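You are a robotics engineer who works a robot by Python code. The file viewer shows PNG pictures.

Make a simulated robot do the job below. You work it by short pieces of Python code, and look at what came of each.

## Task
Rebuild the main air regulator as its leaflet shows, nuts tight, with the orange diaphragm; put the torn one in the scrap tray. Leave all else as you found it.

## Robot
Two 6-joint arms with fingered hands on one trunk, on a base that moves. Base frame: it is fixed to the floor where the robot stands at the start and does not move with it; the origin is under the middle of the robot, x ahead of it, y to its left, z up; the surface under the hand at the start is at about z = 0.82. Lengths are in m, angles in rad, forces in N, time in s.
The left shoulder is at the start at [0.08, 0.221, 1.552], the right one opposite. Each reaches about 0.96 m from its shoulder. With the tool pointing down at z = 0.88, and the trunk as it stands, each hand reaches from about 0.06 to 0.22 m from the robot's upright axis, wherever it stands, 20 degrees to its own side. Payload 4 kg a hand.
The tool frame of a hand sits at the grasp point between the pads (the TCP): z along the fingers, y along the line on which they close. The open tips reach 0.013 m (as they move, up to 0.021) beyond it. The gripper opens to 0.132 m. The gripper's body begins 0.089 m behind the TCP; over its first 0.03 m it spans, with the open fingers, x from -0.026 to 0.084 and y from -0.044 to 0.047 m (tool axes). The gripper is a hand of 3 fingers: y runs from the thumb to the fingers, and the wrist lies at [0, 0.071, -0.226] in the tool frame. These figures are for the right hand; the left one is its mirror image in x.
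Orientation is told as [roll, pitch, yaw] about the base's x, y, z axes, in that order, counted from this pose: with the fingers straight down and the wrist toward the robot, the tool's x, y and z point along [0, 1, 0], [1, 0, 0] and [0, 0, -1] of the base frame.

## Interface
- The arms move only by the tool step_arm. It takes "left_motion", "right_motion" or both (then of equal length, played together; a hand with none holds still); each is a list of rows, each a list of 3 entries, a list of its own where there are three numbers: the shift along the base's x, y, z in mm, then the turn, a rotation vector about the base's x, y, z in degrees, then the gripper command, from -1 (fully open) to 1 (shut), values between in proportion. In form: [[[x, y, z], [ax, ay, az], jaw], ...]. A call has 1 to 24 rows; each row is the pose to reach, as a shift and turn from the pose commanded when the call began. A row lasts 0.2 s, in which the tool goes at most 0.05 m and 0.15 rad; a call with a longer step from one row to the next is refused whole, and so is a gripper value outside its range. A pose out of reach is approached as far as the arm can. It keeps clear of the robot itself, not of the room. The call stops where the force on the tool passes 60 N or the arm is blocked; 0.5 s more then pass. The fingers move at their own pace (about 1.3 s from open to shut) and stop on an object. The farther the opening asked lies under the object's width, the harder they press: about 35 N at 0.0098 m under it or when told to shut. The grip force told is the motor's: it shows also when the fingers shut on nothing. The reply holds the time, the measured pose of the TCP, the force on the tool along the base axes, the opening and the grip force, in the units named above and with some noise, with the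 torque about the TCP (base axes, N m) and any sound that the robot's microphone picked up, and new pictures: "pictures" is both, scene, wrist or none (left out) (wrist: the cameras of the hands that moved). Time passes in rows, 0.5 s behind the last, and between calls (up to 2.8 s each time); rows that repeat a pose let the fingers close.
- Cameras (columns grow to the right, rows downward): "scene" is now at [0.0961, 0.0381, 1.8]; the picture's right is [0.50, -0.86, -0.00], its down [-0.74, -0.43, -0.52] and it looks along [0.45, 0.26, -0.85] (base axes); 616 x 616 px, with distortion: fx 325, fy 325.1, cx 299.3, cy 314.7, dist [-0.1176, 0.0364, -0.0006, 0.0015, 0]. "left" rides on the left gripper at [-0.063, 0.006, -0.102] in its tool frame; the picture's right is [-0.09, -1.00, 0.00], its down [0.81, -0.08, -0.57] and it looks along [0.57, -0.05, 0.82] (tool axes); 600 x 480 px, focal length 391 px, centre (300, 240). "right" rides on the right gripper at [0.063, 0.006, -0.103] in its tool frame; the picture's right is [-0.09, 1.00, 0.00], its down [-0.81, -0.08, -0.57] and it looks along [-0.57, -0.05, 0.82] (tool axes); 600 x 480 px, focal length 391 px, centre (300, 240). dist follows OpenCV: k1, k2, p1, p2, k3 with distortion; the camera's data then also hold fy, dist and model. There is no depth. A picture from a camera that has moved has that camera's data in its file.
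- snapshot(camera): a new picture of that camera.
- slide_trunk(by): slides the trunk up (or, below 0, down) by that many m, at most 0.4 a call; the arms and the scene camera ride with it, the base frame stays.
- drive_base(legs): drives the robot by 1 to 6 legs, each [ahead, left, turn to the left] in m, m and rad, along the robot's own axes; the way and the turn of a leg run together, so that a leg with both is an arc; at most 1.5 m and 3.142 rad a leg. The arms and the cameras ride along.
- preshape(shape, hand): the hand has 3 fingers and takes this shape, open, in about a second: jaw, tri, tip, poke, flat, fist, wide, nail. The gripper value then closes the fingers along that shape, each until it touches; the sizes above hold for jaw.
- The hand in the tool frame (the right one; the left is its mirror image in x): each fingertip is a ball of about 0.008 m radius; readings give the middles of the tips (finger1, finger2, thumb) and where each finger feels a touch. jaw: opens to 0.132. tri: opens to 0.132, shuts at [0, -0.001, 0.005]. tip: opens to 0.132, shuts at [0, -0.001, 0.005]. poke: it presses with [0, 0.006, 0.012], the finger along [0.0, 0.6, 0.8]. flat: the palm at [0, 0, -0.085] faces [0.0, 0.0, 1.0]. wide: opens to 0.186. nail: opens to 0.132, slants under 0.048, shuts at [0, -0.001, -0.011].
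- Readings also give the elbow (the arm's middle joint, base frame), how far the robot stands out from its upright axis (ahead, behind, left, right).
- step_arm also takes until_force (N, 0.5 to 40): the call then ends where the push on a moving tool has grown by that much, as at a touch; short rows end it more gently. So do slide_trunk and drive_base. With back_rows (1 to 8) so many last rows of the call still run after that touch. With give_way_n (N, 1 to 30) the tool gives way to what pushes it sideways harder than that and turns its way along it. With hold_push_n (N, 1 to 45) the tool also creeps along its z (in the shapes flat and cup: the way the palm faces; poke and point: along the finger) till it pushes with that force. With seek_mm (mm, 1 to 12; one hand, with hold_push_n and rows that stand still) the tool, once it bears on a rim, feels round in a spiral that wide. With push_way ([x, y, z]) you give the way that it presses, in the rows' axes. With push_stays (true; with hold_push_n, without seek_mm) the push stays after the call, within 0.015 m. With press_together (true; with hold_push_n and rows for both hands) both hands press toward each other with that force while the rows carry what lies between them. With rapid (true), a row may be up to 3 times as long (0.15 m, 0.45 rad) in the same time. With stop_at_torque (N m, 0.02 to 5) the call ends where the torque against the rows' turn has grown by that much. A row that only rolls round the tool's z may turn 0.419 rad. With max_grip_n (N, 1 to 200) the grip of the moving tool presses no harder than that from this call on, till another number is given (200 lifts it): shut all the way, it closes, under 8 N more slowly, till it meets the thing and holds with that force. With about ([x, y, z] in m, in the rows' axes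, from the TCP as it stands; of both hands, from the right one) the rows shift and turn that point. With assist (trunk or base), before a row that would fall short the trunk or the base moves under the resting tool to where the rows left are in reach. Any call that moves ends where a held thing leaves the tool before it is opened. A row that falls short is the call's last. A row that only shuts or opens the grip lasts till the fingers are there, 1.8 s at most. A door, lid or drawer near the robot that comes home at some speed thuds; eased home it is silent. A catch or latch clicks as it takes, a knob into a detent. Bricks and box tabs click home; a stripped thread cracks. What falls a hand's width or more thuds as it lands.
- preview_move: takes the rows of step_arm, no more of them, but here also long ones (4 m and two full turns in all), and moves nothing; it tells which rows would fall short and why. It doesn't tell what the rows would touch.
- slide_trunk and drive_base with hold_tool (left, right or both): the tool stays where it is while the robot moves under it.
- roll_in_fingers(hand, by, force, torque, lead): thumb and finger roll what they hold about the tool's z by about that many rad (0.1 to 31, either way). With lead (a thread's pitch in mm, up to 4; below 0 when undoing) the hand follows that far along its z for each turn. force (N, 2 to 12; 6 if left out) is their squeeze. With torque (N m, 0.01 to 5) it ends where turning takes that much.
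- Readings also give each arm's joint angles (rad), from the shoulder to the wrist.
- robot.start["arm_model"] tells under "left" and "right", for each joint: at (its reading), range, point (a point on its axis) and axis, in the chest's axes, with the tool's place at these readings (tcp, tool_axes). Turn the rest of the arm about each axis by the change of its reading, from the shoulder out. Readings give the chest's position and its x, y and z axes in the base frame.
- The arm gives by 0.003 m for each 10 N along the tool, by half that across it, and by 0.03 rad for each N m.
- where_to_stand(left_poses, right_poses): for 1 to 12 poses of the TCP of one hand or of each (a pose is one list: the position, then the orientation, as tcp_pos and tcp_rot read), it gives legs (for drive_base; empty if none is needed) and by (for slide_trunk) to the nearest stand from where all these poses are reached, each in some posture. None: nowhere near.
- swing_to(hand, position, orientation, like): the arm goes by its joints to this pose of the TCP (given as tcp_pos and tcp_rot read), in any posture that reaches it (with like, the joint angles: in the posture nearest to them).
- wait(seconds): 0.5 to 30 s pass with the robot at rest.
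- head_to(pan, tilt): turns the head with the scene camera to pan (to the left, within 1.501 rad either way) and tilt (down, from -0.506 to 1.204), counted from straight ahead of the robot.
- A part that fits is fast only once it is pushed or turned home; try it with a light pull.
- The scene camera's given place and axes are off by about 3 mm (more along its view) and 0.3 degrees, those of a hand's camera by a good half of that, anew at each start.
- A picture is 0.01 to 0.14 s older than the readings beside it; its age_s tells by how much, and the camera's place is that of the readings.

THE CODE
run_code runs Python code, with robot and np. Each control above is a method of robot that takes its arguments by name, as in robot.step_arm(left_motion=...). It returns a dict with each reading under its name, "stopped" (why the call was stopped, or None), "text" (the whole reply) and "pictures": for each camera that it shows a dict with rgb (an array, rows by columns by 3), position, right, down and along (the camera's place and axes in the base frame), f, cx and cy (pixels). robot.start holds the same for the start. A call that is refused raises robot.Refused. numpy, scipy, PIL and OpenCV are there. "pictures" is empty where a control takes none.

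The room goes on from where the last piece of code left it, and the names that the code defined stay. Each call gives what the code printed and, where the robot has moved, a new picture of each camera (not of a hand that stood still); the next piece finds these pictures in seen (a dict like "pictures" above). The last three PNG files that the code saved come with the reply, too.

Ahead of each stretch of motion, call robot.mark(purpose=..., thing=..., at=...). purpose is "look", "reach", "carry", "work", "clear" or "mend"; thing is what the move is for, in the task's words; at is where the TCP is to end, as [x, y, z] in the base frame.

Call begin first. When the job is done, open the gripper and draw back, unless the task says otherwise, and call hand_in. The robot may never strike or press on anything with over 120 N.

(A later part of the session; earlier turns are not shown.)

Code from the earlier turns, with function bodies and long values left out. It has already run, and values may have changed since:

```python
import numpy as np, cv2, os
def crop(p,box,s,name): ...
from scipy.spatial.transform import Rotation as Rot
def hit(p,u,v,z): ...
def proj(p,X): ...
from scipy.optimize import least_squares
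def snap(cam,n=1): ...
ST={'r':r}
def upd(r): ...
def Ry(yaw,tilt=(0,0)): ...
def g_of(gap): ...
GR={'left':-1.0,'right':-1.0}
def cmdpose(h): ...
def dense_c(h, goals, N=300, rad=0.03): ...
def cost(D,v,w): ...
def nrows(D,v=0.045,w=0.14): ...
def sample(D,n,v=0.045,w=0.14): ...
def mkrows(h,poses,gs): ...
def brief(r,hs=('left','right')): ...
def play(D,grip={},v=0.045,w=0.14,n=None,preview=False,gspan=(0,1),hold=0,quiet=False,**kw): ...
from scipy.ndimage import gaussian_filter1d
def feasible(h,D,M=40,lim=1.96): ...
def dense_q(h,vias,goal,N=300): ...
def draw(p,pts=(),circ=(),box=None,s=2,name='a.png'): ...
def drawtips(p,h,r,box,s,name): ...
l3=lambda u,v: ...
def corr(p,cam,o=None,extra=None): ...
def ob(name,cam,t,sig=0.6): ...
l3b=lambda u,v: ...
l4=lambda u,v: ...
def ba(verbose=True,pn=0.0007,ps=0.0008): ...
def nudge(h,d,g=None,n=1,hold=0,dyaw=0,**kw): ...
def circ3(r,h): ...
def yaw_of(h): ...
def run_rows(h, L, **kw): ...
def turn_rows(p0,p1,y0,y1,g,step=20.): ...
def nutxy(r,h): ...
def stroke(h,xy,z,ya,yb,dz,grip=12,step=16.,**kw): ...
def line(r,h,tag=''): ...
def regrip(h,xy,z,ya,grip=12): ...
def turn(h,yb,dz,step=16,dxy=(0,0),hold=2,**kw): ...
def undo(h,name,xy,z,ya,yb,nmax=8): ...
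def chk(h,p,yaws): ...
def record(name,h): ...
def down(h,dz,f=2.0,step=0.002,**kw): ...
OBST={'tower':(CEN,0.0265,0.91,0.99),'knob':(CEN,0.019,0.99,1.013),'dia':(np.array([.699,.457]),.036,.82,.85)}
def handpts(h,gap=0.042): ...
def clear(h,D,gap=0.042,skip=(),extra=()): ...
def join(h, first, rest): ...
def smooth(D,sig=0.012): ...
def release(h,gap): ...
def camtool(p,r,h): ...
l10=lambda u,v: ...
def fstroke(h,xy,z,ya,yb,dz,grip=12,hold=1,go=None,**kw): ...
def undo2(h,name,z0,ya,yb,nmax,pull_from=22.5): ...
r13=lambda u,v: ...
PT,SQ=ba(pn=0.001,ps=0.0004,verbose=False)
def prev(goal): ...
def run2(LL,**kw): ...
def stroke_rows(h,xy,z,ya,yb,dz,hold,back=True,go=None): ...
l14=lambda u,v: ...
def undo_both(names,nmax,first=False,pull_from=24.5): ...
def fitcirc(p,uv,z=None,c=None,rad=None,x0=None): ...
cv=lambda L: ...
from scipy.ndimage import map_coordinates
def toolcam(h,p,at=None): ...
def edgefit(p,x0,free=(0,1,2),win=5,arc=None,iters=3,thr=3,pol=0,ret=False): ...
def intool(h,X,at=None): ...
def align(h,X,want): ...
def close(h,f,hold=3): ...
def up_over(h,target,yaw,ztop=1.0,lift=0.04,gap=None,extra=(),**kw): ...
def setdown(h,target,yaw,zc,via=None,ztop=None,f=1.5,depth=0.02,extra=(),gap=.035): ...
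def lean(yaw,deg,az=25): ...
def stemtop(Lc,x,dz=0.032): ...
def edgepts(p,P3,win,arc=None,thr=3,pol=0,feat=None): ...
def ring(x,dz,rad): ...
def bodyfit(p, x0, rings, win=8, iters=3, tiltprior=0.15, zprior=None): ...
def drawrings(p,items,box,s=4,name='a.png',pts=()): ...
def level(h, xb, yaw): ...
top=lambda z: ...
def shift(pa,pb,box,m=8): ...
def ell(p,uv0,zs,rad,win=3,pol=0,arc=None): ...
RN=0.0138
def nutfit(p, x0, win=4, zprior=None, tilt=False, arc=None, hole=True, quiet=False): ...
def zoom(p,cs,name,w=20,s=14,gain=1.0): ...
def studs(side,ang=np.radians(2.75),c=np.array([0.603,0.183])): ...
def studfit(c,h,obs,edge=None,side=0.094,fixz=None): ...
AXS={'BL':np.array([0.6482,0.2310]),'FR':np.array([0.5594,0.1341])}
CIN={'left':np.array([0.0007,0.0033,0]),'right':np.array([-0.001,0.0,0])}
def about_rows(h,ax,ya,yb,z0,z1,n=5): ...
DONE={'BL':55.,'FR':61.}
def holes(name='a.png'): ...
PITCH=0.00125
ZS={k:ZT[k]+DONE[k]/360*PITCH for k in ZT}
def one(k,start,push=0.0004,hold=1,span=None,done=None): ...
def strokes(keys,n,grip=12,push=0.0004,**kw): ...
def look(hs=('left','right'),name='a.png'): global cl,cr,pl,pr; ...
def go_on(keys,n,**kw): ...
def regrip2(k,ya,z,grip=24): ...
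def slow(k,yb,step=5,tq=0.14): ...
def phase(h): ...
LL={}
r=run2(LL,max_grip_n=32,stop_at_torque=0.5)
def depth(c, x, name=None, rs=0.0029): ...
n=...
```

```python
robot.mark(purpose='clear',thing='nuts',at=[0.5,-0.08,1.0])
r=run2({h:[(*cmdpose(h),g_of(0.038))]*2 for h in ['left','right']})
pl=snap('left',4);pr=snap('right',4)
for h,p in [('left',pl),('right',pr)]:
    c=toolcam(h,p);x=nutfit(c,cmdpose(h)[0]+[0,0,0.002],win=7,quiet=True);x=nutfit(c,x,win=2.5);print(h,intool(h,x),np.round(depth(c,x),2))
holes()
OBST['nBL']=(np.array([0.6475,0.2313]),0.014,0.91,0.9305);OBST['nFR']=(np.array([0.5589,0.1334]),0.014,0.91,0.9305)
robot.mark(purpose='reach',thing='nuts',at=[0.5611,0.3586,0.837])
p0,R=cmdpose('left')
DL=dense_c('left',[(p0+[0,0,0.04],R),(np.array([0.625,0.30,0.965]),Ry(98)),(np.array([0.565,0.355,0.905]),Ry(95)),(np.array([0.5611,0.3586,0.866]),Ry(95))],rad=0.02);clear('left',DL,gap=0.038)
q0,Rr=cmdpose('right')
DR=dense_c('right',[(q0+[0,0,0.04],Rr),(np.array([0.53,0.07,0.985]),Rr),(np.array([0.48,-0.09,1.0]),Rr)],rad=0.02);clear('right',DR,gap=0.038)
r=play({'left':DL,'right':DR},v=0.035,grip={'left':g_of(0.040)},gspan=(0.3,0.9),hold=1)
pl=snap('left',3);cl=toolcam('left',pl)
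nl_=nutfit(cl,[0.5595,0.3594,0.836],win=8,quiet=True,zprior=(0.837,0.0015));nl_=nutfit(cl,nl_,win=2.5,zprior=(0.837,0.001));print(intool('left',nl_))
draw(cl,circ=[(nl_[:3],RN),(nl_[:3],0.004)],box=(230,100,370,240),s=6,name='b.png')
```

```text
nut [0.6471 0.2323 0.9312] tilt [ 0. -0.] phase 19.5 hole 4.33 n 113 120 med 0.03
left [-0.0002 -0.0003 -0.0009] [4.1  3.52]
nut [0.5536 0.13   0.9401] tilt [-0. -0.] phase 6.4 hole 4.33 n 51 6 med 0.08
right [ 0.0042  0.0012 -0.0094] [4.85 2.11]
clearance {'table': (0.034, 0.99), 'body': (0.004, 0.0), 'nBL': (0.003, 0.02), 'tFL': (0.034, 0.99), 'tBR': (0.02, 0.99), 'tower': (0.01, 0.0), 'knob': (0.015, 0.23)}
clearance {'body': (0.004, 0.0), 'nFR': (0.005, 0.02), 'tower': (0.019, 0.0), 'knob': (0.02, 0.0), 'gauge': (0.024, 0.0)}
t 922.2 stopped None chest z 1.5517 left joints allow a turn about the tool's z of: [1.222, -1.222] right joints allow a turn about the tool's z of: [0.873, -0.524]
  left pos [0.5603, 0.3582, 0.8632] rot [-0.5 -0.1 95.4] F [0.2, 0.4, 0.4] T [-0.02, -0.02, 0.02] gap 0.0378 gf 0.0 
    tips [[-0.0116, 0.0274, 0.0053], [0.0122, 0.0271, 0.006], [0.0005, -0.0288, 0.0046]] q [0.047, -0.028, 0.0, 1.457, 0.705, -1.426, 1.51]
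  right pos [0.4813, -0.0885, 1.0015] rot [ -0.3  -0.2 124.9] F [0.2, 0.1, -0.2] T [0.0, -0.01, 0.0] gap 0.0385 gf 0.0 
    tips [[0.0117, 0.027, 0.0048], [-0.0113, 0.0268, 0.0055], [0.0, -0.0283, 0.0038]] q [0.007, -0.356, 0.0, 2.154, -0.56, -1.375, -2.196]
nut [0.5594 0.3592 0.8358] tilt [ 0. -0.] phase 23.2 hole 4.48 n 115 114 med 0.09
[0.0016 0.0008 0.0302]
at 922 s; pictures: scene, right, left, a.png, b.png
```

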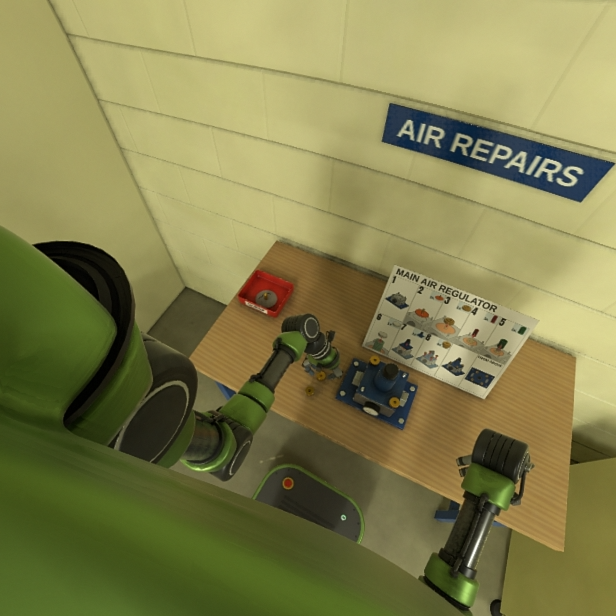

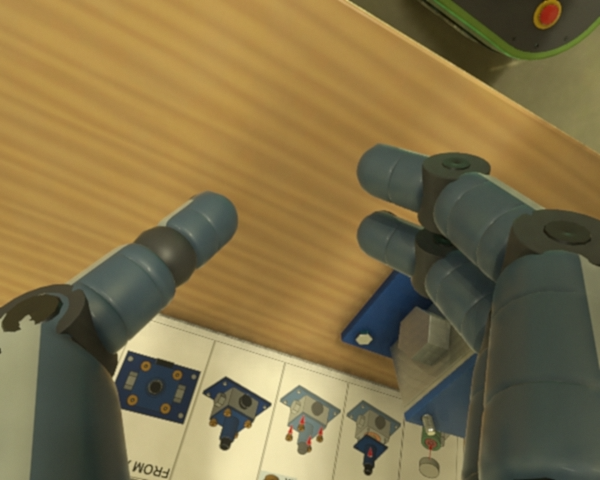

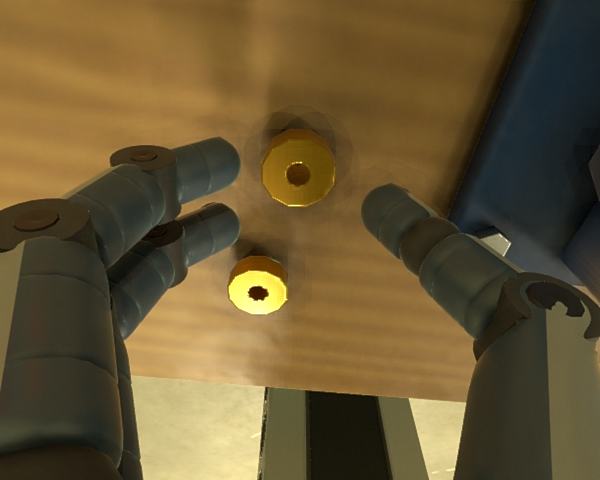

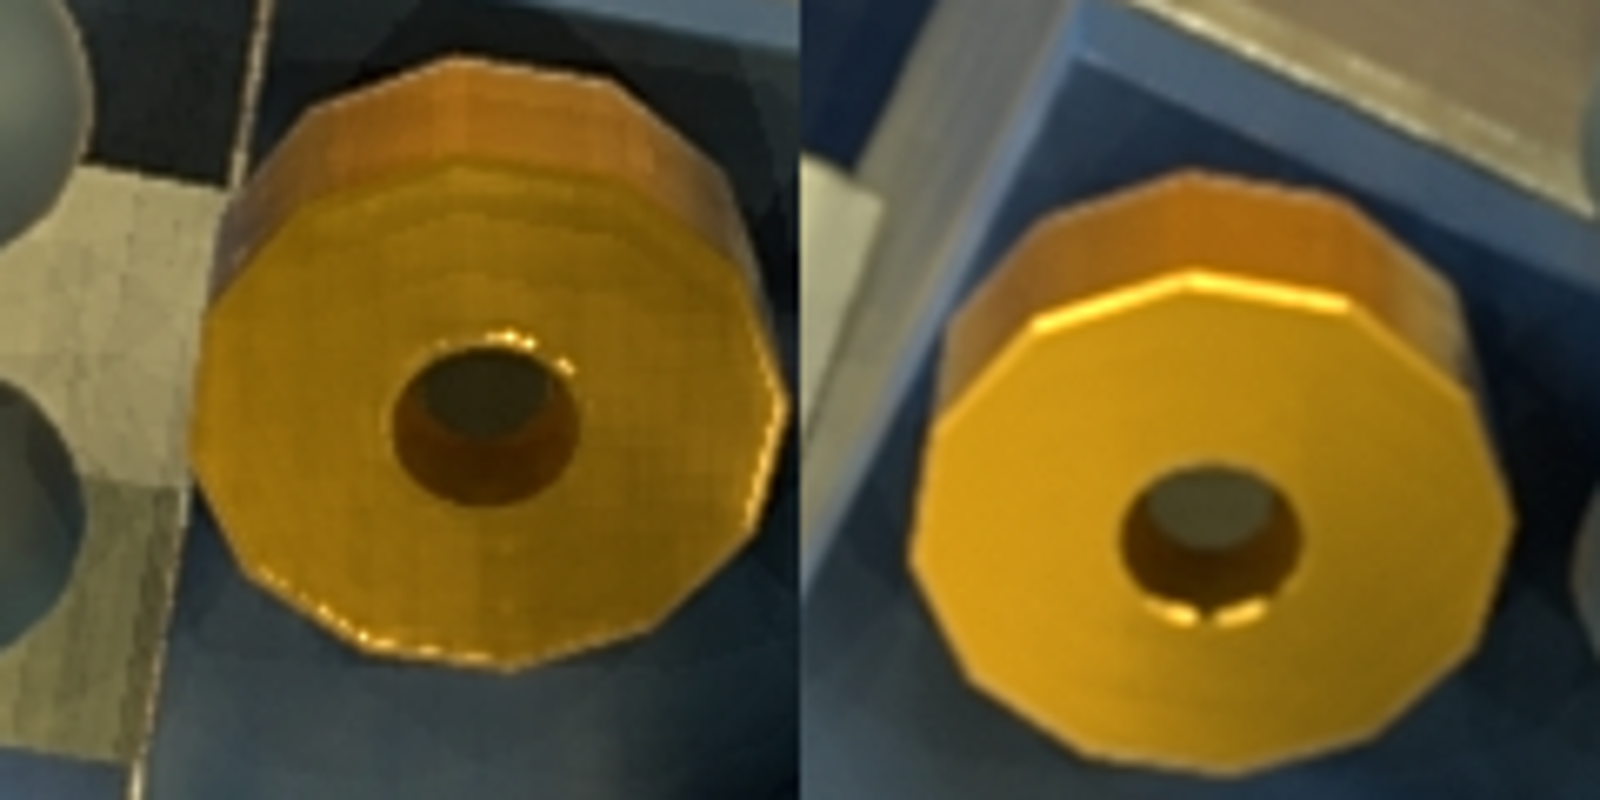

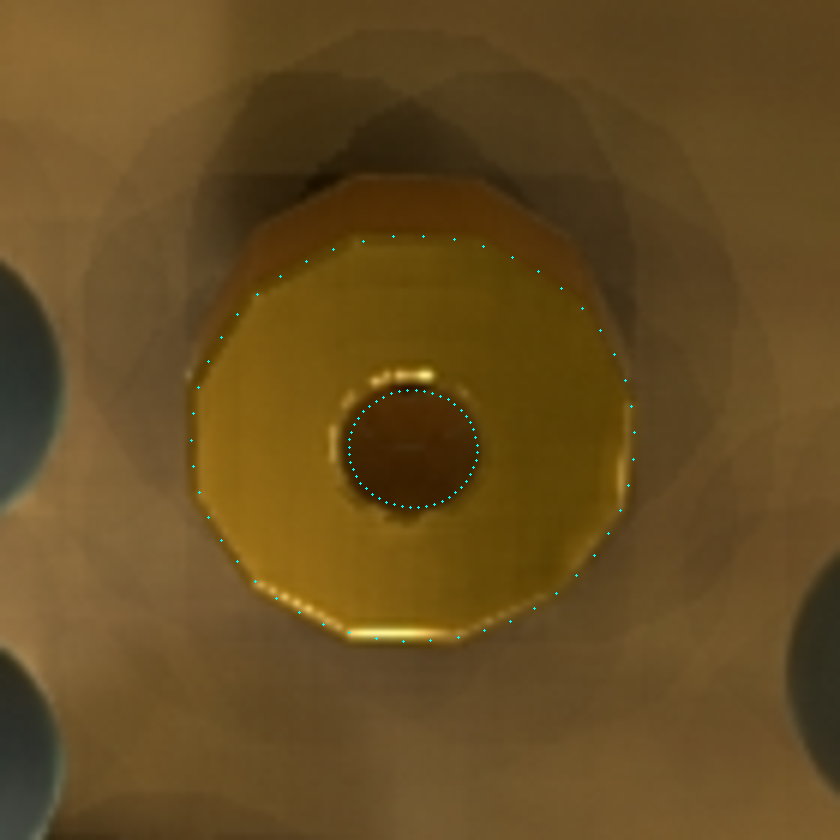

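```python
t=align('left',nl_,[0.0003,0.0015,-0.0003]);print(t)
p0,R=cmdpose('left');g=GR['left']
r=run_rows('left',[(np.r_[t[:2],p0[2]+(t[2]-p0[2])*s],R,g) for s in [0.25,0.6,0.88,1,1]]);line(r,'left')
cl=toolcam('left',snap('left',2));a=nutfit(cl,nl_,win=6,quiet=True);a=nutfit(cl,a,win=2.5);print(intool('left',a))
if np.abs(intool('left',a)-[0.0003,0.0015,0]).max()<0.0035:
    r=close('left',12)
    pl=snap('left',3);cl=toolcam('left',pl);a=nutfit(cl,a,win=5,quiet=True);a=nutfit(cl,a,win=2.5,tilt=True);print(intool('left',a),circ3(r,'left'))
    draw(cl,circ=[(a[:3],RN),(a[:3],0.0043)],box=(230,140,370,280),s=6,name='b.png')
```

```text
[0.5599 0.3577 0.8355]
 t923.7  pos [0.5613, 0.3568, 0.8346] err [ 1.4 -0.9 -0.9] rot [-0.2  0.  95.1] Fm None T [-0.01, 0.04, 0.02] gf 0.0 nut [0.56   0.3582] c [1.2 1.5] rad 28.9
nut [0.5584 0.3604 0.8344] tilt [ 0.  -1.1] phase 23.8 hole 4.51 n 115 89 med 0.09
[0.0012 0.0028 0.0011]
grip t925.0  pos [0.5617, 0.3568, 0.835] err [ 1.8 -0.9 -0.5] rot [-0.3  0.1 95.1] Fm [-0.09, -0.76, 3.88] T [0.04, -0.02, -0.02] gf 12.0 nut [0.5616 0.3575] c [0.1 0.7] rad 20.6
   touch [[-0.0083, 0.0115, 0.0085], [0.01, 0.0145, 0.0106], [0.0009, -0.0135, 0.0063]] gap 0.0185
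nut [0.5598 0.3584 0.837 ] tilt [-1.2 -0.1] phase 22.3 hole 4.39 n 105 103 med 0.06
[ 0.      0.0006 -0.0015] (array([0.0001, 0.0007]), np.float64(0.020627769252596486))
at 925 s; pictures: scene, left, b.png
```

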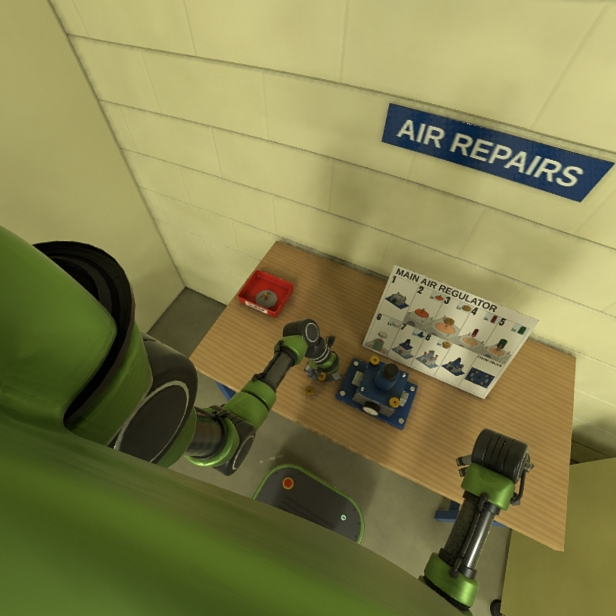

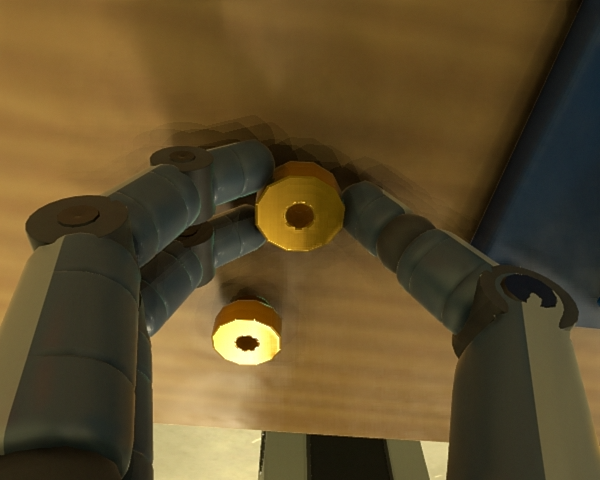

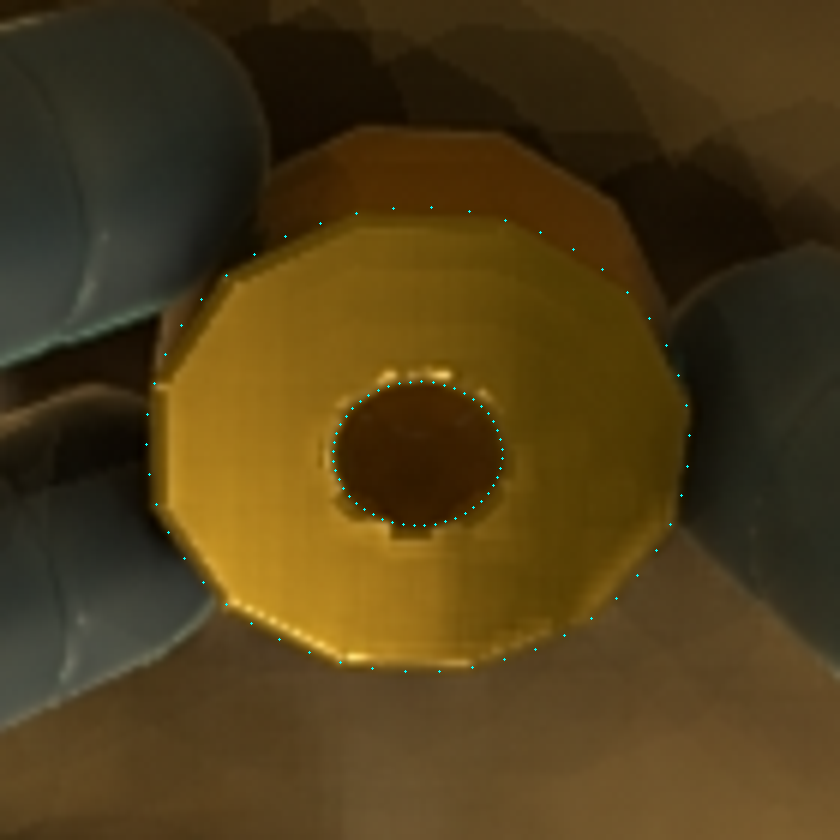

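```python
CIN['left']=np.array([0.0,0.0007,-0.0015])
OBST.pop('tBR',None)
robot.mark(purpose='carry',thing='nuts',at=[0.6521,0.138,0.935])
p0,R=cmdpose('left');R1=Ry(72);t=np.r_[0.6528,0.1385,0.974]-R1@CIN['left'];print(t)
D=dense_c('left',[(p0+[0,0,0.04],R),(np.array([0.64,0.31,0.96]),Ry(95)),(np.array([0.685,0.235,0.974]),Ry(90)),(np.array([0.678,0.165,0.974]),Ry(80)),(t,R1)],rad=0.035);D=smooth(D,0.008)
clear('left',D,gap=0.022,extra=np.array([[0,0,0.011,0.007],[0,0,0.005,0.014]]))
play({'left':D},v=0.035,preview=True)
```

```text
[0.6526 0.1378 0.9725]
clearance {'table': (-0.004, 0.0), 'nBL': (0.026, 0.65), 'nBR': (0.027, 1.0), 'tFL': (0.024, 0.03), 'tower': (0.013, 1.0), 'knob': (0.016, 1.0)}
left [0.56  0.358 0.845] [ 0.  0. 95.] [ 0.05  0.    1.37  0.71 -1.39  1.47] 
left [0.562 0.356 0.869] [ 0.  0. 95.] [ 0.05 -0.01  1.45  0.71 -1.45  1.52] 
left [0.578 0.347 0.894] [ 0.  0. 95.] [ 0.02  0.01  1.5   0.7  -1.49  1.58] 
left [0.598 0.335 0.915] [ 0.  0. 95.] [-0.01  0.06  1.5   0.7  -1.51  1.64] 
left [0.618 0.323 0.937] [ 0.  0. 95.] [-0.04  0.11  1.5   0.69 -1.53  1.7 ] 
left [0.638 0.307 0.955] [ 0.  0. 95.] [-0.07  0.17  1.49  0.69 -1.54  1.75] 
left [0.656 0.283 0.965] [ 0.  0. 93.] [-0.12  0.23  1.43  0.69 -1.53  1.77] 
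left [0.672 0.256 0.97 ] [ 0.  0. 91.] [-0.17  0.29  1.36  0.69 -1.51  1.78] 
left [0.681 0.226 0.973] [ 0.  0. 89.] [-0.22  0.34  1.3   0.69 -1.5   1.77] 
left [0.681 0.194 0.974] [ 0.  0. 84.] [-0.28  0.39  1.24  0.69 -1.5   1.74] 
left [0.673 0.164 0.974] [ 0.  0. 79.] [-0.34  0.41  1.2   0.69 -1.51  1.71] 
left [0.659 0.145 0.973] [ 0.  0. 74.] [-0.38  0.41  1.2   0.7  -1.54  1.67] 
left [0.653 0.138 0.972] [ 0.  0. 72.] [-0.4   0.41  1.2   0.7  -1.55  1.66] 
every row is in reach
left fingertips at the last pose, as now bent (base frame): [[0.669, 0.15, 0.964], [0.647, 0.159, 0.964], [0.647, 0.119, 0.966]]
at 925 s; pictures: scene
```

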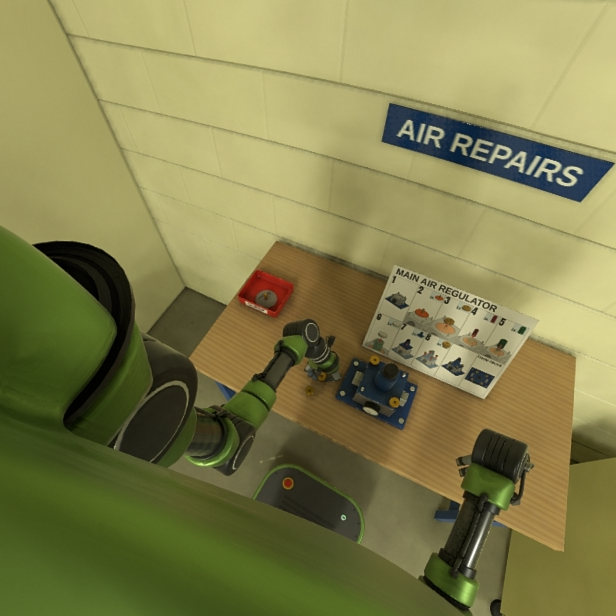

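```python
r=play({'left':D},v=0.035,hold=1)
pl=snap('left',4);cl=toolcam('left',pl)
a=nutfit(cl,cmdpose('left')[0]+cmdpose('left')[1]@CIN['left'],win=3,tilt=True);print(intool('left',a),circ3(r,'left'))
draw(cl,circ=[(np.r_[0.6528,0.1385,0.9255],0.0029),(np.r_[0.6528,0.1385,0.912],0.0048),(a[:3],RN)],box=(220,90,380,270),s=5,name='a.png')
zoom(pl,[(300,146)],'b.png')
```

```text
t 928.5 stopped None chest z 1.5511 left_touch: [[-0.0074, 0.0115, 0.0045], [0.0063, 0.0136, 0.0052], [0.0014, -0.0115, 0.0036]] left joints allow a turn about the tool's z of: [1.047, -1.222]
  left pos [0.6539, 0.1377, 0.9706] rot [-0.3 -0.1 71.8] F [-0.5, -0.3, -0.5] T [-0.01, 0.0, 0.01] gap 0.0196 gf 11.7 
    tips [[-0.0115, 0.0163, 0.0052], [0.0117, 0.0167, 0.0054], [-0.0002, -0.0187, 0.0028]] q [-0.405, 0.394, 0.0, 1.218, 0.693, -1.541, 1.662]
nut [0.6528 0.1398 0.975 ] tilt [0.7 2.1] phase 26.5 hole 4.33 n 119 120 med 0.03
[ 0.0004  0.0019 -0.0025] (array([0.0004, 0.0008]), np.float64(0.019516688995741476))
at 929 s; pictures: scene, left, a.png, b.png
```

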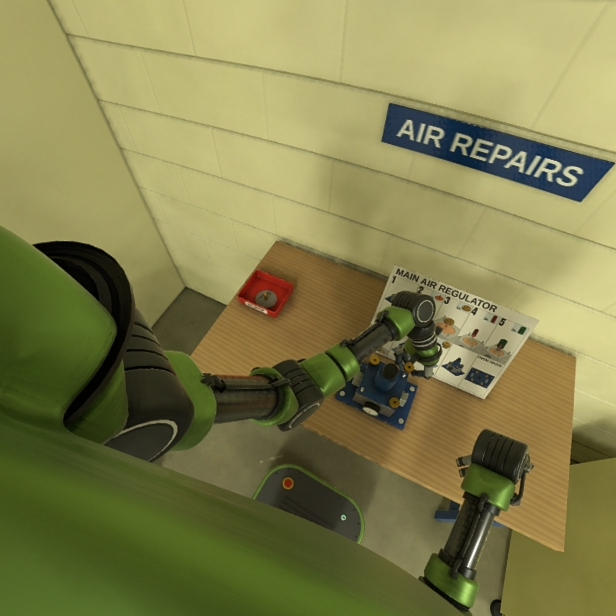

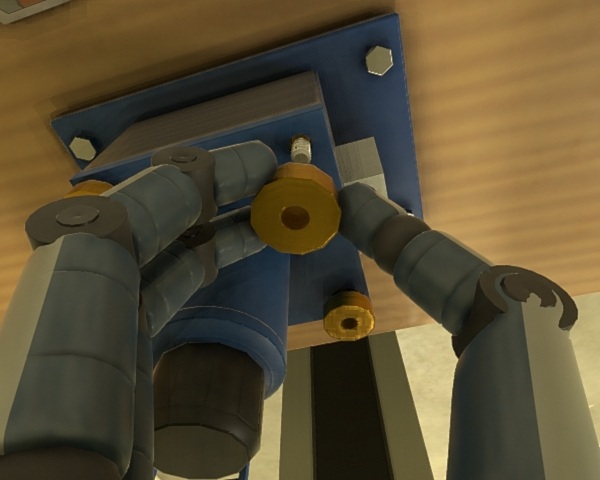

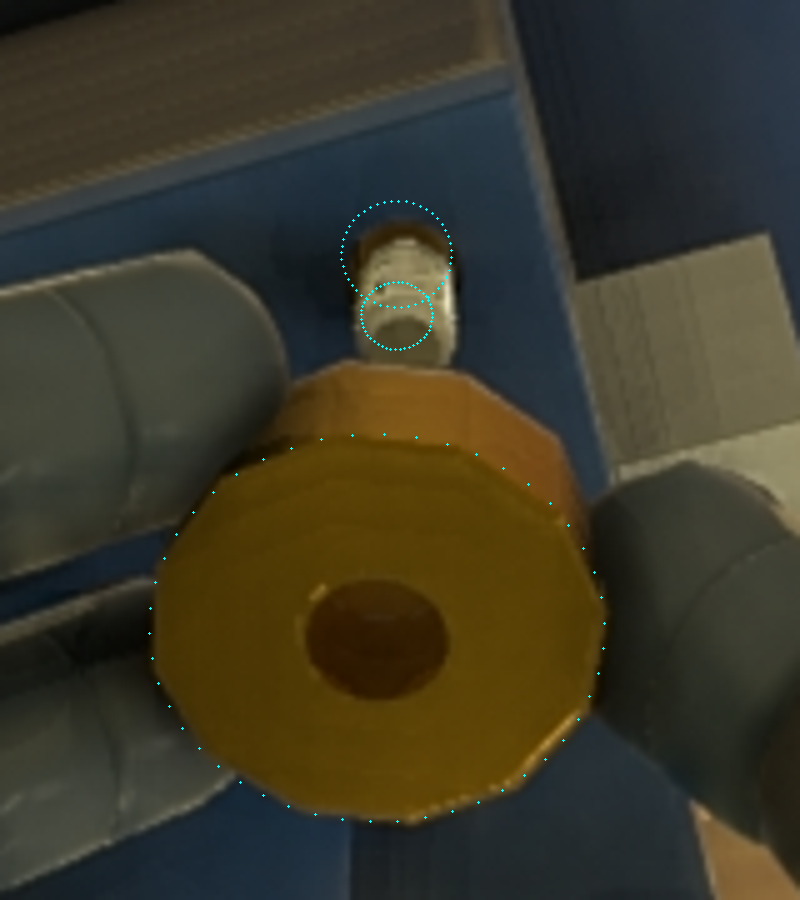

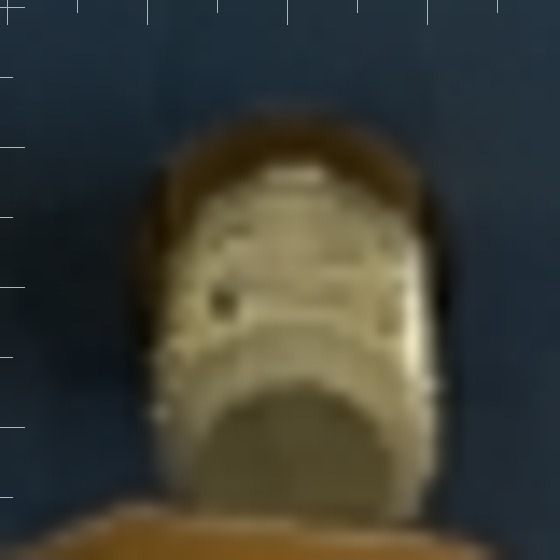

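```python
def studfit2(c,obs,edge=None,side=0.094):
    def f(y):
        S=studs(side,y[3]);res=[]
        for k,(uv,dz) in obs.items(): res+=list(proj(c,S[k]+y[:3]+[0,0,dz])-uv)
        if edge:
            k,uv=edge;Q=proj(c,ring(np.r_[S[k]+y[:3],0,0],-0.0133,0.004)[0]);res+=[0.3*(Q[:,0].mean()-uv[0]),0.7*(Q[:,1].min()-uv[1])]
        res+=[(y[3]-np.radians(2.85))/0.004*0.3]
        return np.array(res)
    s=least_squares(f,[0,0,0,np.radians(2.85)],x_scale=1e-3);S=studs(side,s.x[3]);print('shift',s.x[:3],'ang',np.degrees(s.x[3]).round(2),'res',s.fun.round(1))
    return {k:v+s.x[:3] for k,v in S.items()}
def nutpix(c,uv):
    x=nutfit(c,hit(c,uv[0],uv[1],0.930),win=3,zprior=(0.931,0.001),quiet=True);return proj(c,x[:3])
uFR=nutpix(cl,(349,323));print(uFR)
S=studfit2(cl,dict(BR=((300.8,159.4),0),FR=(uFR,0.004)),('BR',(300.5,137.3)))
print('stud in tool',intool('left',S['BR']))
bot=a[:3]-0.018*ring(np.r_[a[:3],0.6*a[3:5]],0,1)[1];print('nut bottom in tool',intool('left',bot))
d=(S['BR']-bot)[:2];print(d)
p0,R=cmdpose('left');xy=p0[:2]+d;ztouch=S['BR'][2]+(p0[2]-bot[2]);print('touch at',ztouch)
r=run_rows('left',[(np.r_[xy,z],R,1.0) for z in [0.966,0.957,ztouch+0.006,ztouch+0.004,ztouch+0.004]]);line(r,'left')
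pl=snap('left',4);cl=toolcam('left',pl)
a=nutfit(cl,cmdpose('left')[0]+cmdpose('left')[1]@CIN['left'],win=3,tilt=True);print(intool('left',a))
zoom(pl,[(300,162),(355,365)],'b.png')
```

```text
[348.2656 323.3946]
shift [-0.0007 -0.0003  0.0038] ang 2.78 res [-0.  -0.1  0.   0.   0.   0.2 -0.1]
stud in tool [ 0.0011 -0.0002  0.0432]
nut bottom in tool [0.0004 0.0015 0.0155]
[-0.0012 -0.0013]
touch at 0.9448424617088178
 t929.7  pos [0.6517, 0.1367, 0.9459] err [ 0.3  0.2 -2.9] rot [-0.3 -0.1 72. ] Fm None T [-0.02, 0.0, -0.01] gf 11.8 nut [0.6516 0.1376] c [0.4 0.8] rad 19.5
nut [0.6516 0.1384 0.9513] tilt [0.6 1.8] phase 26.4 hole 4.33 n 117 120 med 0.04
[ 0.0003  0.0019 -0.0025]
at 930 s; pictures: scene, left, b.png
```

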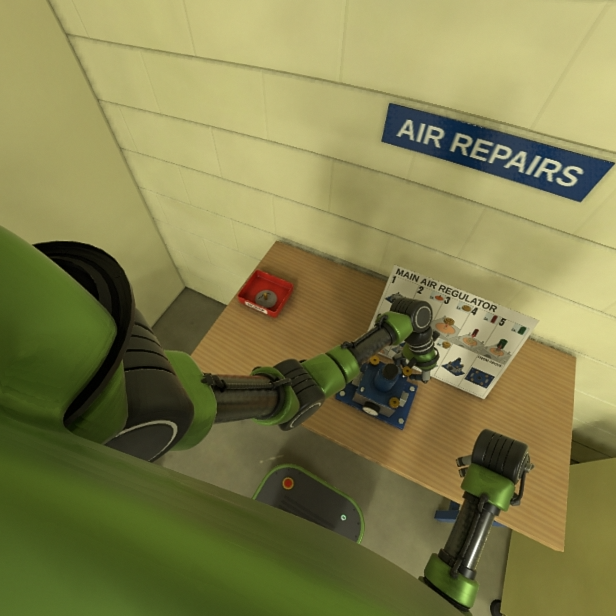

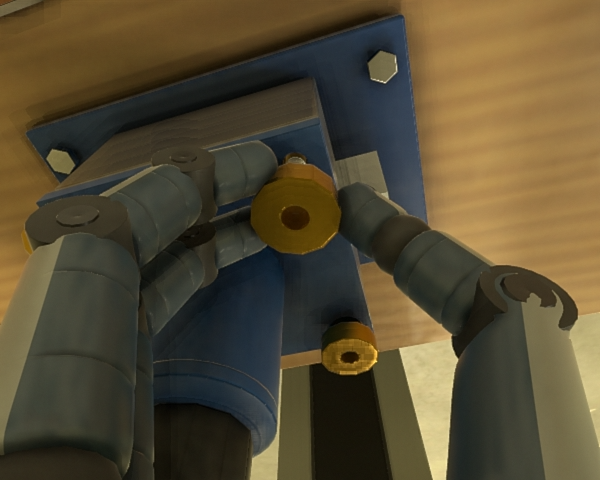

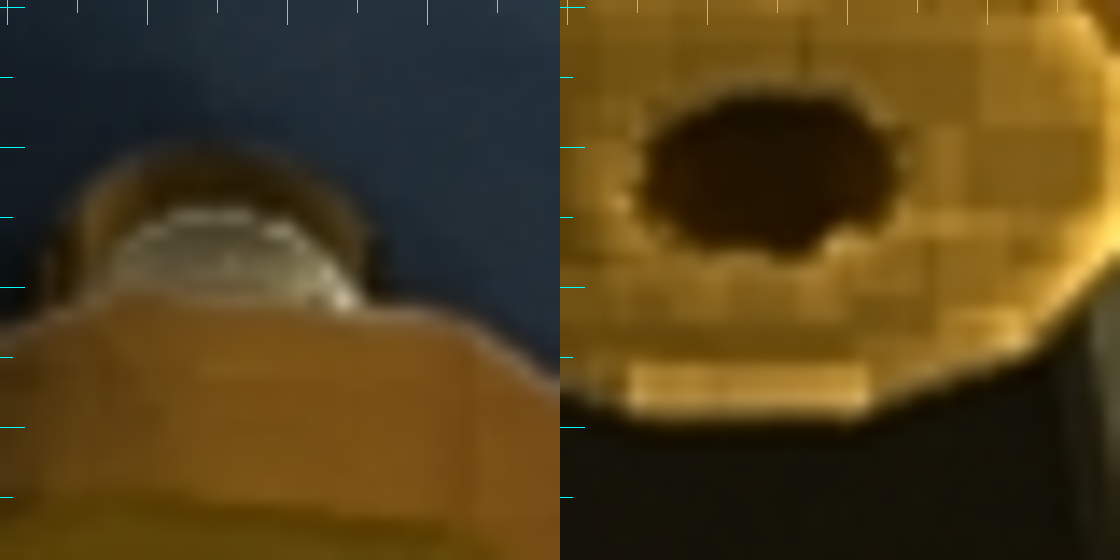

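```python
uFR=nutpix(cl,(349.3,356.8));print(uFR)
S=studfit2(cl,dict(FR=(uFR,0.004)),('BR',(295.1,156.3)))
print('stud in tool',intool('left',S['BR']))
bot=a[:3]-0.018*ring(np.r_[a[:3],0.6*a[3:5]],0,1)[1];print('nut bottom in tool',intool('left',bot))
d=(S['BR']-bot)[:2];print(d)
p0,R=cmdpose('left');xy=p0[:2]+d;ztouch=S['BR'][2]+(p0[2]-bot[2]);print('touch at',ztouch)
assert np.abs(d).max()<0.0025
zs=list(np.arange(p0[2]-0.001,ztouch-0.0115,-0.0014))
r=run_rows('left',[(np.r_[xy,z],R,1.0) for z in zs],until_force=2.2);line(r,'left');print(r['left_contact_force'])
pl=snap('left',4);cl=toolcam('left',pl)
a=nutfit(cl,cmdpose('left')[0]+cmdpose('left')[1]@CIN['left'],win=3,tilt=True);print(intool('left',a),depth(cl,a))
crop(np.clip(pl['rgb']*1.5,0,255).astype(np.uint8),(235,145,355,270),7,'a.png')
```

```text
[348.691  357.1976]
shift [-0.0002  0.0003  0.0028] ang 2.8 res [ 0.  -0.  -0.1  0.  -0.1]
stud in tool [0.0001 0.0022 0.0206]
nut bottom in tool [0.0004 0.0016 0.0155]
[0.0005 0.0006]
touch at 0.9438018183995289
 t931.7 stopped in row 8 (left hand): the force on the tool changed by as much as was asked; the commanded pose now lies on the row's line, as far along as the tool got pos [0.652, 0.1378, 0.9401] err [0. 0. 0.] rot [-0.3 -0.1 72. ] Fm None T [-0.03, -0.04, -0.01] gf 12.0 nut [0.652  0.1389] c [0.3 1.1] rad 19.3
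[-1.3, 0.6, -0.8]
nut [0.6523 0.1394 0.9424] tilt [1.4 0.3] phase 26.1 hole 4.34 n 118 120 med 0.04
[ 0.0002  0.0016 -0.0023] (np.float64(10.950000000000024), np.float32(2.9044123))
at 932 s; pictures: scene, left, a.png
```

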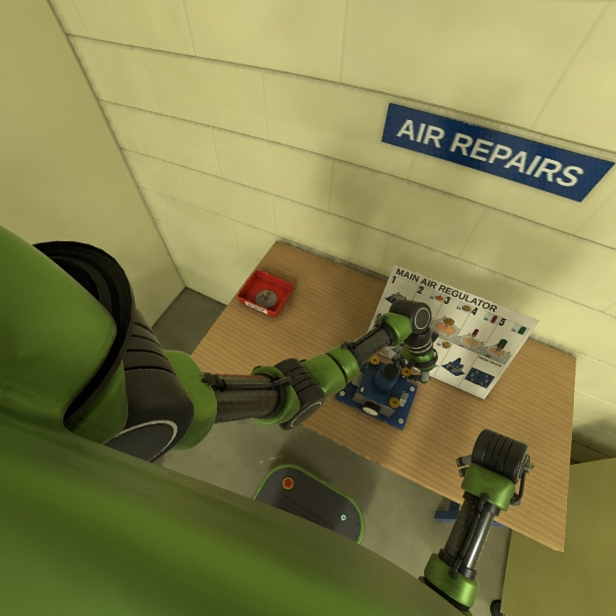

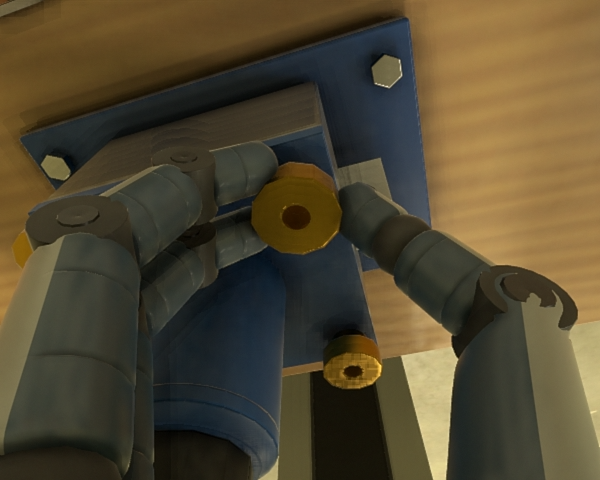

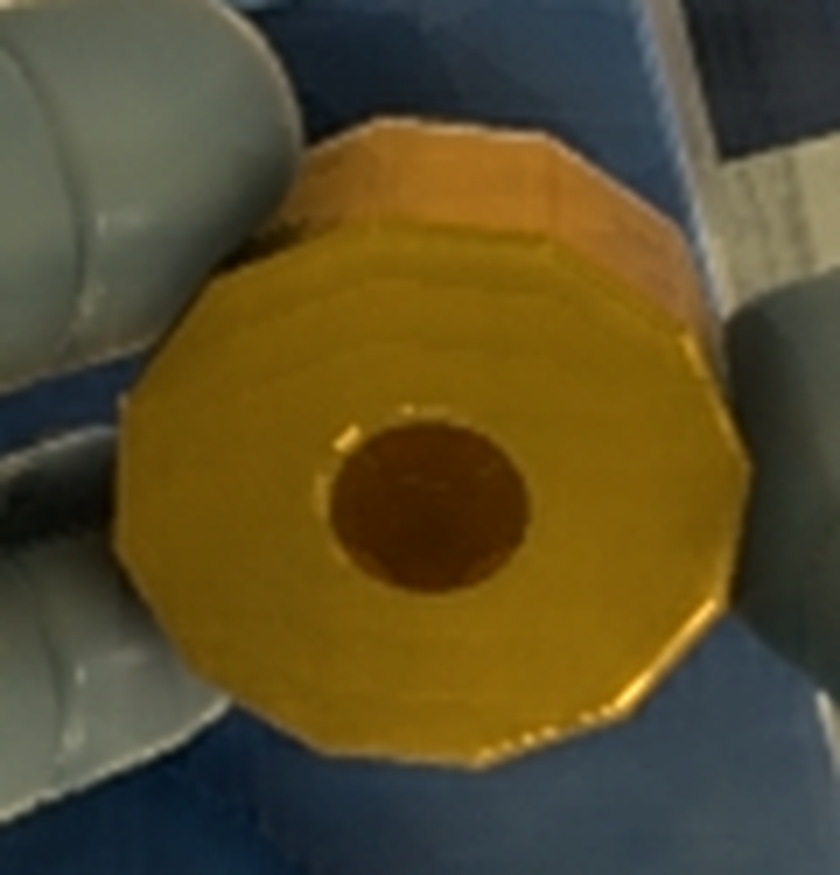

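```python
p0,R=cmdpose('left');xy=p0[:2]+[-0.0004,0.0001]
zs=list(np.arange(p0[2]-0.0005,p0[2]-0.0066,-0.0012))
L=[(np.r_[xy,z],R,1.0) for z in zs]
r=run_rows('left',L+[L[-1]]*2,until_force=3.5);line(r,'left');print(r['left_contact_force'])
pl=snap('left',4);cl=toolcam('left',pl)
a=nutfit(cl,cmdpose('left')[0]+cmdpose('left')[1]@CIN['left'],win=3,tilt=True);print(intool('left',a),depth(cl,a))
crop(np.clip(pl['rgb']*1.5,0,255).astype(np.uint8),(235,145,355,270),7,'a.png')
```

```text
t933.5  pos [0.6514, 0.1382, 0.9345] err [-0.2  0.3  0.9] rot [-0.3 -0.1 72. ] Fm [0.06, 0.95, -0.31] T [0.01, -0.03, -0.01] gf 12.0 nut [0.6513 0.1389] c [0.4 0.6] rad 19.7
[0.4, 1.2, -0.1]
nut [0.6518 0.139  0.9361] tilt [ 0.4 -0.6] phase 25.5 hole 4.32 n 118 120 med 0.04
[ 0.0002  0.0011 -0.0025] (np.float64(10.950000000000024), np.float32(2.921141))
at 934 s; pictures: scene, left, a.png
```

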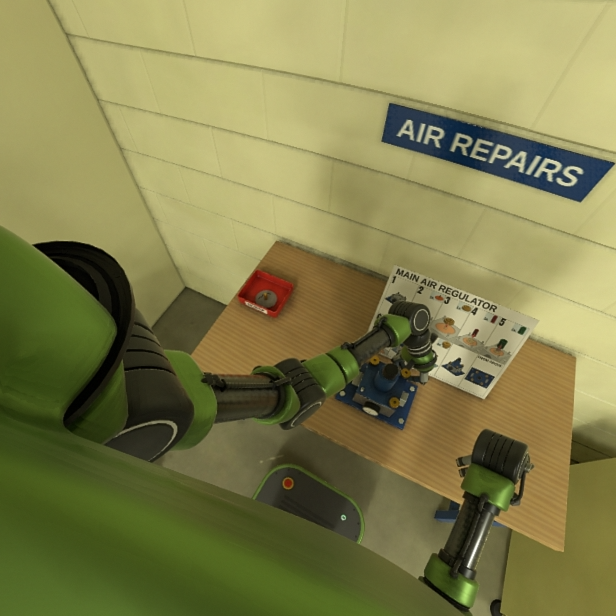

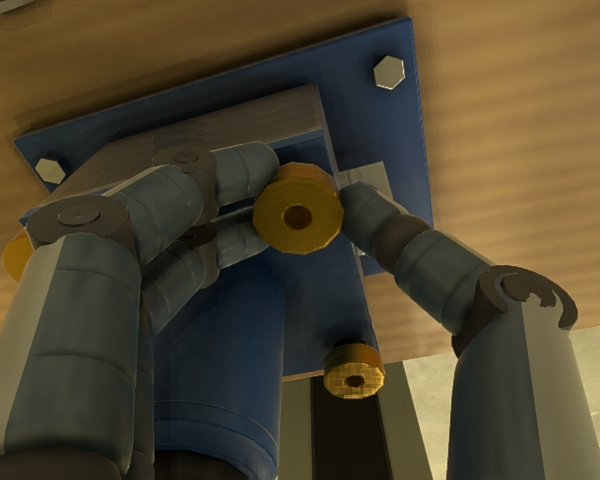

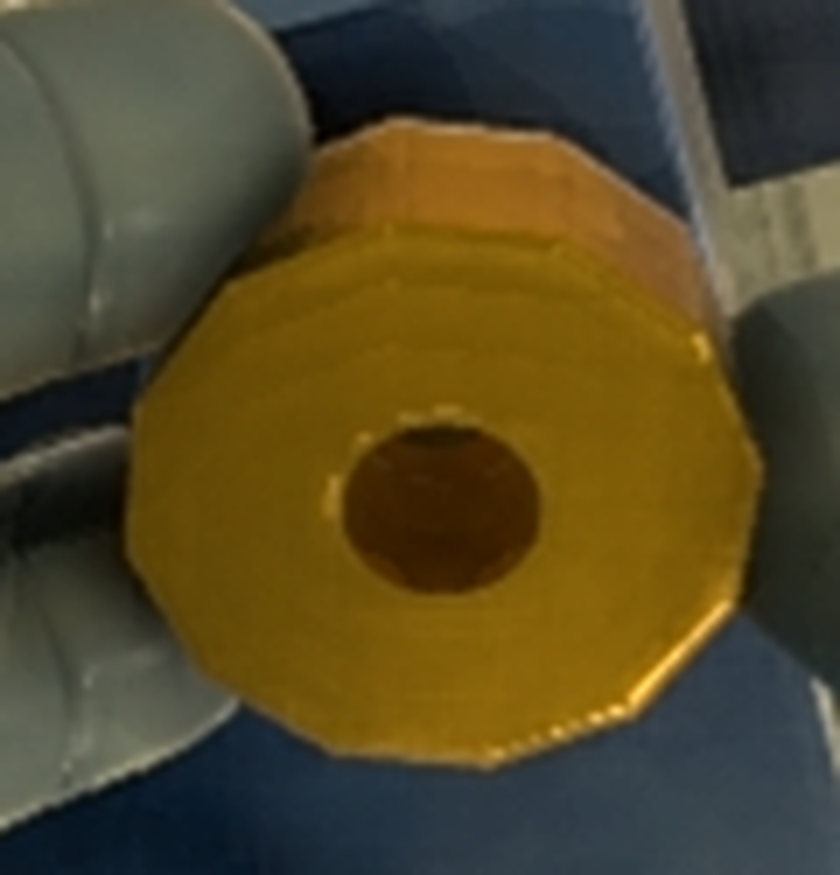

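```python
robot.mark(purpose='work',thing='nuts',at=[0.6521,0.138,0.930])
p0,R=cmdpose('left');p1=p0+[0,0.0002,-0.0024]
r=run_rows('left',[(p0+(p1-p0)*s,R,1.0) for s in [0.4,0.75,1,1,1,1]]);line(r,'left')
cl=toolcam('left',snap('left',3));a=nutfit(cl,cmdpose('left')[0]+cmdpose('left')[1]@CIN['left'],win=3,tilt=True);print(intool('left',a),depth(cl,a))
F=np.array(r['left_mean force'])
if F[2]>0.5:
    AXS['BR']=a[:2]+F[:2]*0.00015;CIN['left']=intool('left',a)*[1,1,0];z=cmdpose('left')[0][2]
    L=about_rows('left',AXS['BR'],72,10,z,z-0.0003)
    r=run_rows('left',L+[L[-1]]*3,stop_at_torque=0.2);line(r,'left','turn')
    DONE['BR']=62.
    pl=snap('left',4);cl=toolcam('left',pl);a=nutfit(cl,cmdpose('left')[0]+cmdpose('left')[1]@CIN['left']+[0,0,0.002],win=3,tilt=True);print(intool('left',a),depth(cl,a),AXS['BR'])
    crop(np.clip(pl['rgb']*1.5,0,255).astype(np.uint8),(235,145,355,270),7,'a.png')
```

```text
t934.8  pos [0.6508, 0.1378, 0.9311] err [-0.8 -0.3 -0.1] rot [-0.3 -0.1 72. ] Fm [-1.1, 2.55, 1.22] T [0.03, -0.01, 0.03] gf 12.4 nut [0.6511 0.1385] c [-0.   0.7] rad 19.8
nut [0.6515 0.1392 0.9339] tilt [-0.1 -0.7] phase 25.5 hole 4.31 n 120 120 med 0.04
[ 0.0004  0.0011 -0.0027] (np.float64(10.950000000000024), np.float32(2.3281846))
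turn t936.5  pos [0.6515, 0.1392, 0.93] err [ 1.1  0.1 -0.9] rot [-0.1  0.3 10. ] Fm [2.71, 2.83, 0.3] T [0.0, -0.05, 0.04] gf 12.0 nut [0.6522 0.1393] c [-0.   0.7] rad 19.8
nut [0.6515 0.1394 0.9337] tilt [-0.3 -1. ] phase 24.5 hole 4.26 n 114 120 med 0.03
[ 0.0002  0.0011 -0.0028] (np.float64(10.950000000000024), np.float32(2.3923686)) [0.6514 0.1396]
at 937 s; pictures: scene, left, a.png
```

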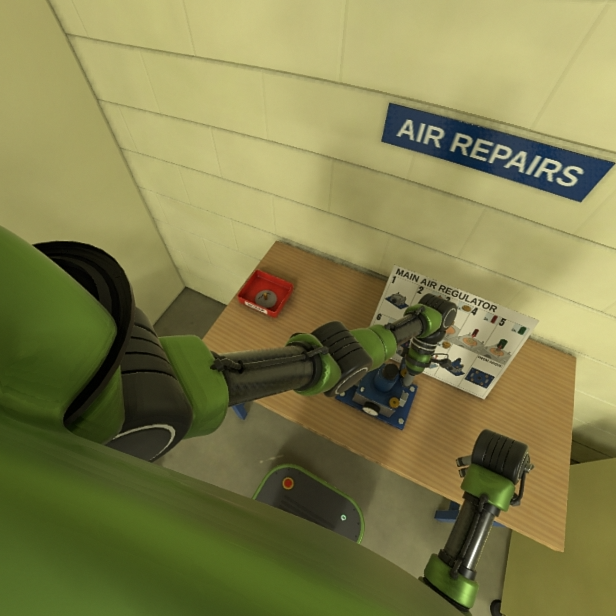

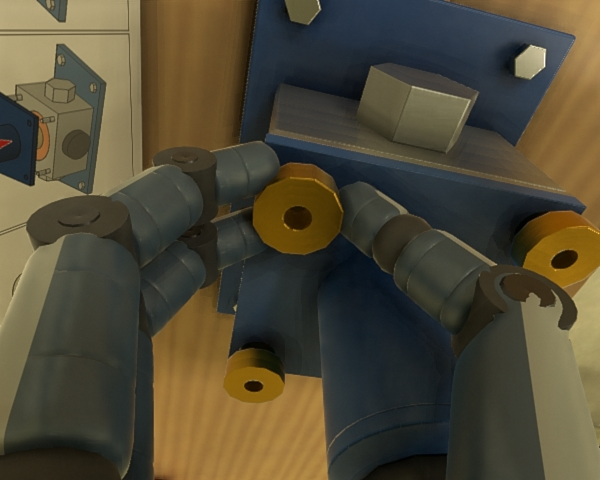

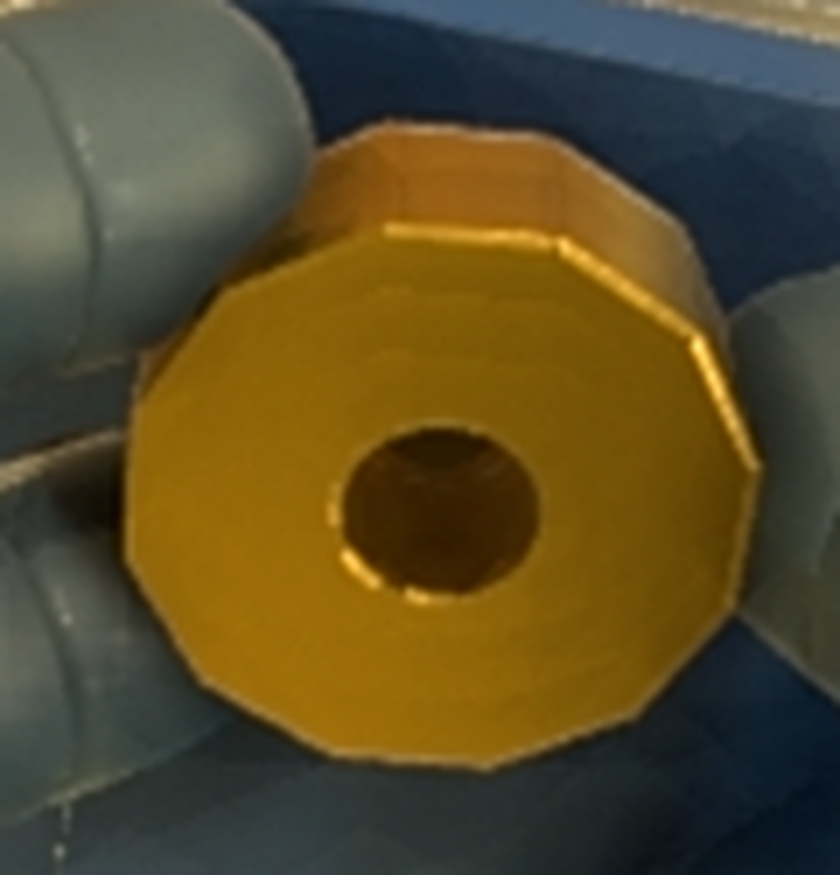

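```python
AXS['BR']=np.array([0.6516,0.1400]);ZS['BR']=0.9331+62/360*PITCH
def lookL(name='a.png'):
    global pl,cl
    pl=snap('left',4);cl=toolcam('left',pl);x=nutfit(cl,cmdpose('left')[0]+[0,0,0.001],win=5,quiet=True);x=nutfit(cl,x,win=2.5);print('  in tool',intool('left',x),'depth',np.round(depth(cl,x),2))
    crop(np.clip(pl['rgb']*1.5,0,255).astype(np.uint8),(240,150,360,270),6,name);return x
r=strokes(['BR'],4,push=0.0004,stop_at_torque=0.15)
x=lookL()
```

```text
BR 186 t945.6  pos [0.652, 0.1422, 0.9316] err [ 0.4  2.2 -0.7] rot [ 0.3  0.1 10.1] Fm None T [0.02, -0.06, 0.03] gf 11.9 nut [0.6522 0.1407] c [-1.6 -0. ] rad 19.7
      F [1.8, 3.8, 0.3]
BR 310 t954.6  pos [0.6522, 0.1398, 0.9315] err [ 0.6 -0.2 -0.3] rot [-0.2  0.3 10.3] Fm None T [0.0, -0.04, 0.03] gf 12.4 nut [0.6527 0.1383] c [-1.5  0.2] rad 19.5
      F [0.6, 1.1, -0.8]
nut [0.6521 0.1392 0.9349] tilt [ 0. -0.] phase 4.6 hole 4.25 n 110 120 med 0.03
  in tool [-0.0009  0.0003 -0.0031] depth [6.45 1.51]
at 955 s; pictures: scene, a.png
```

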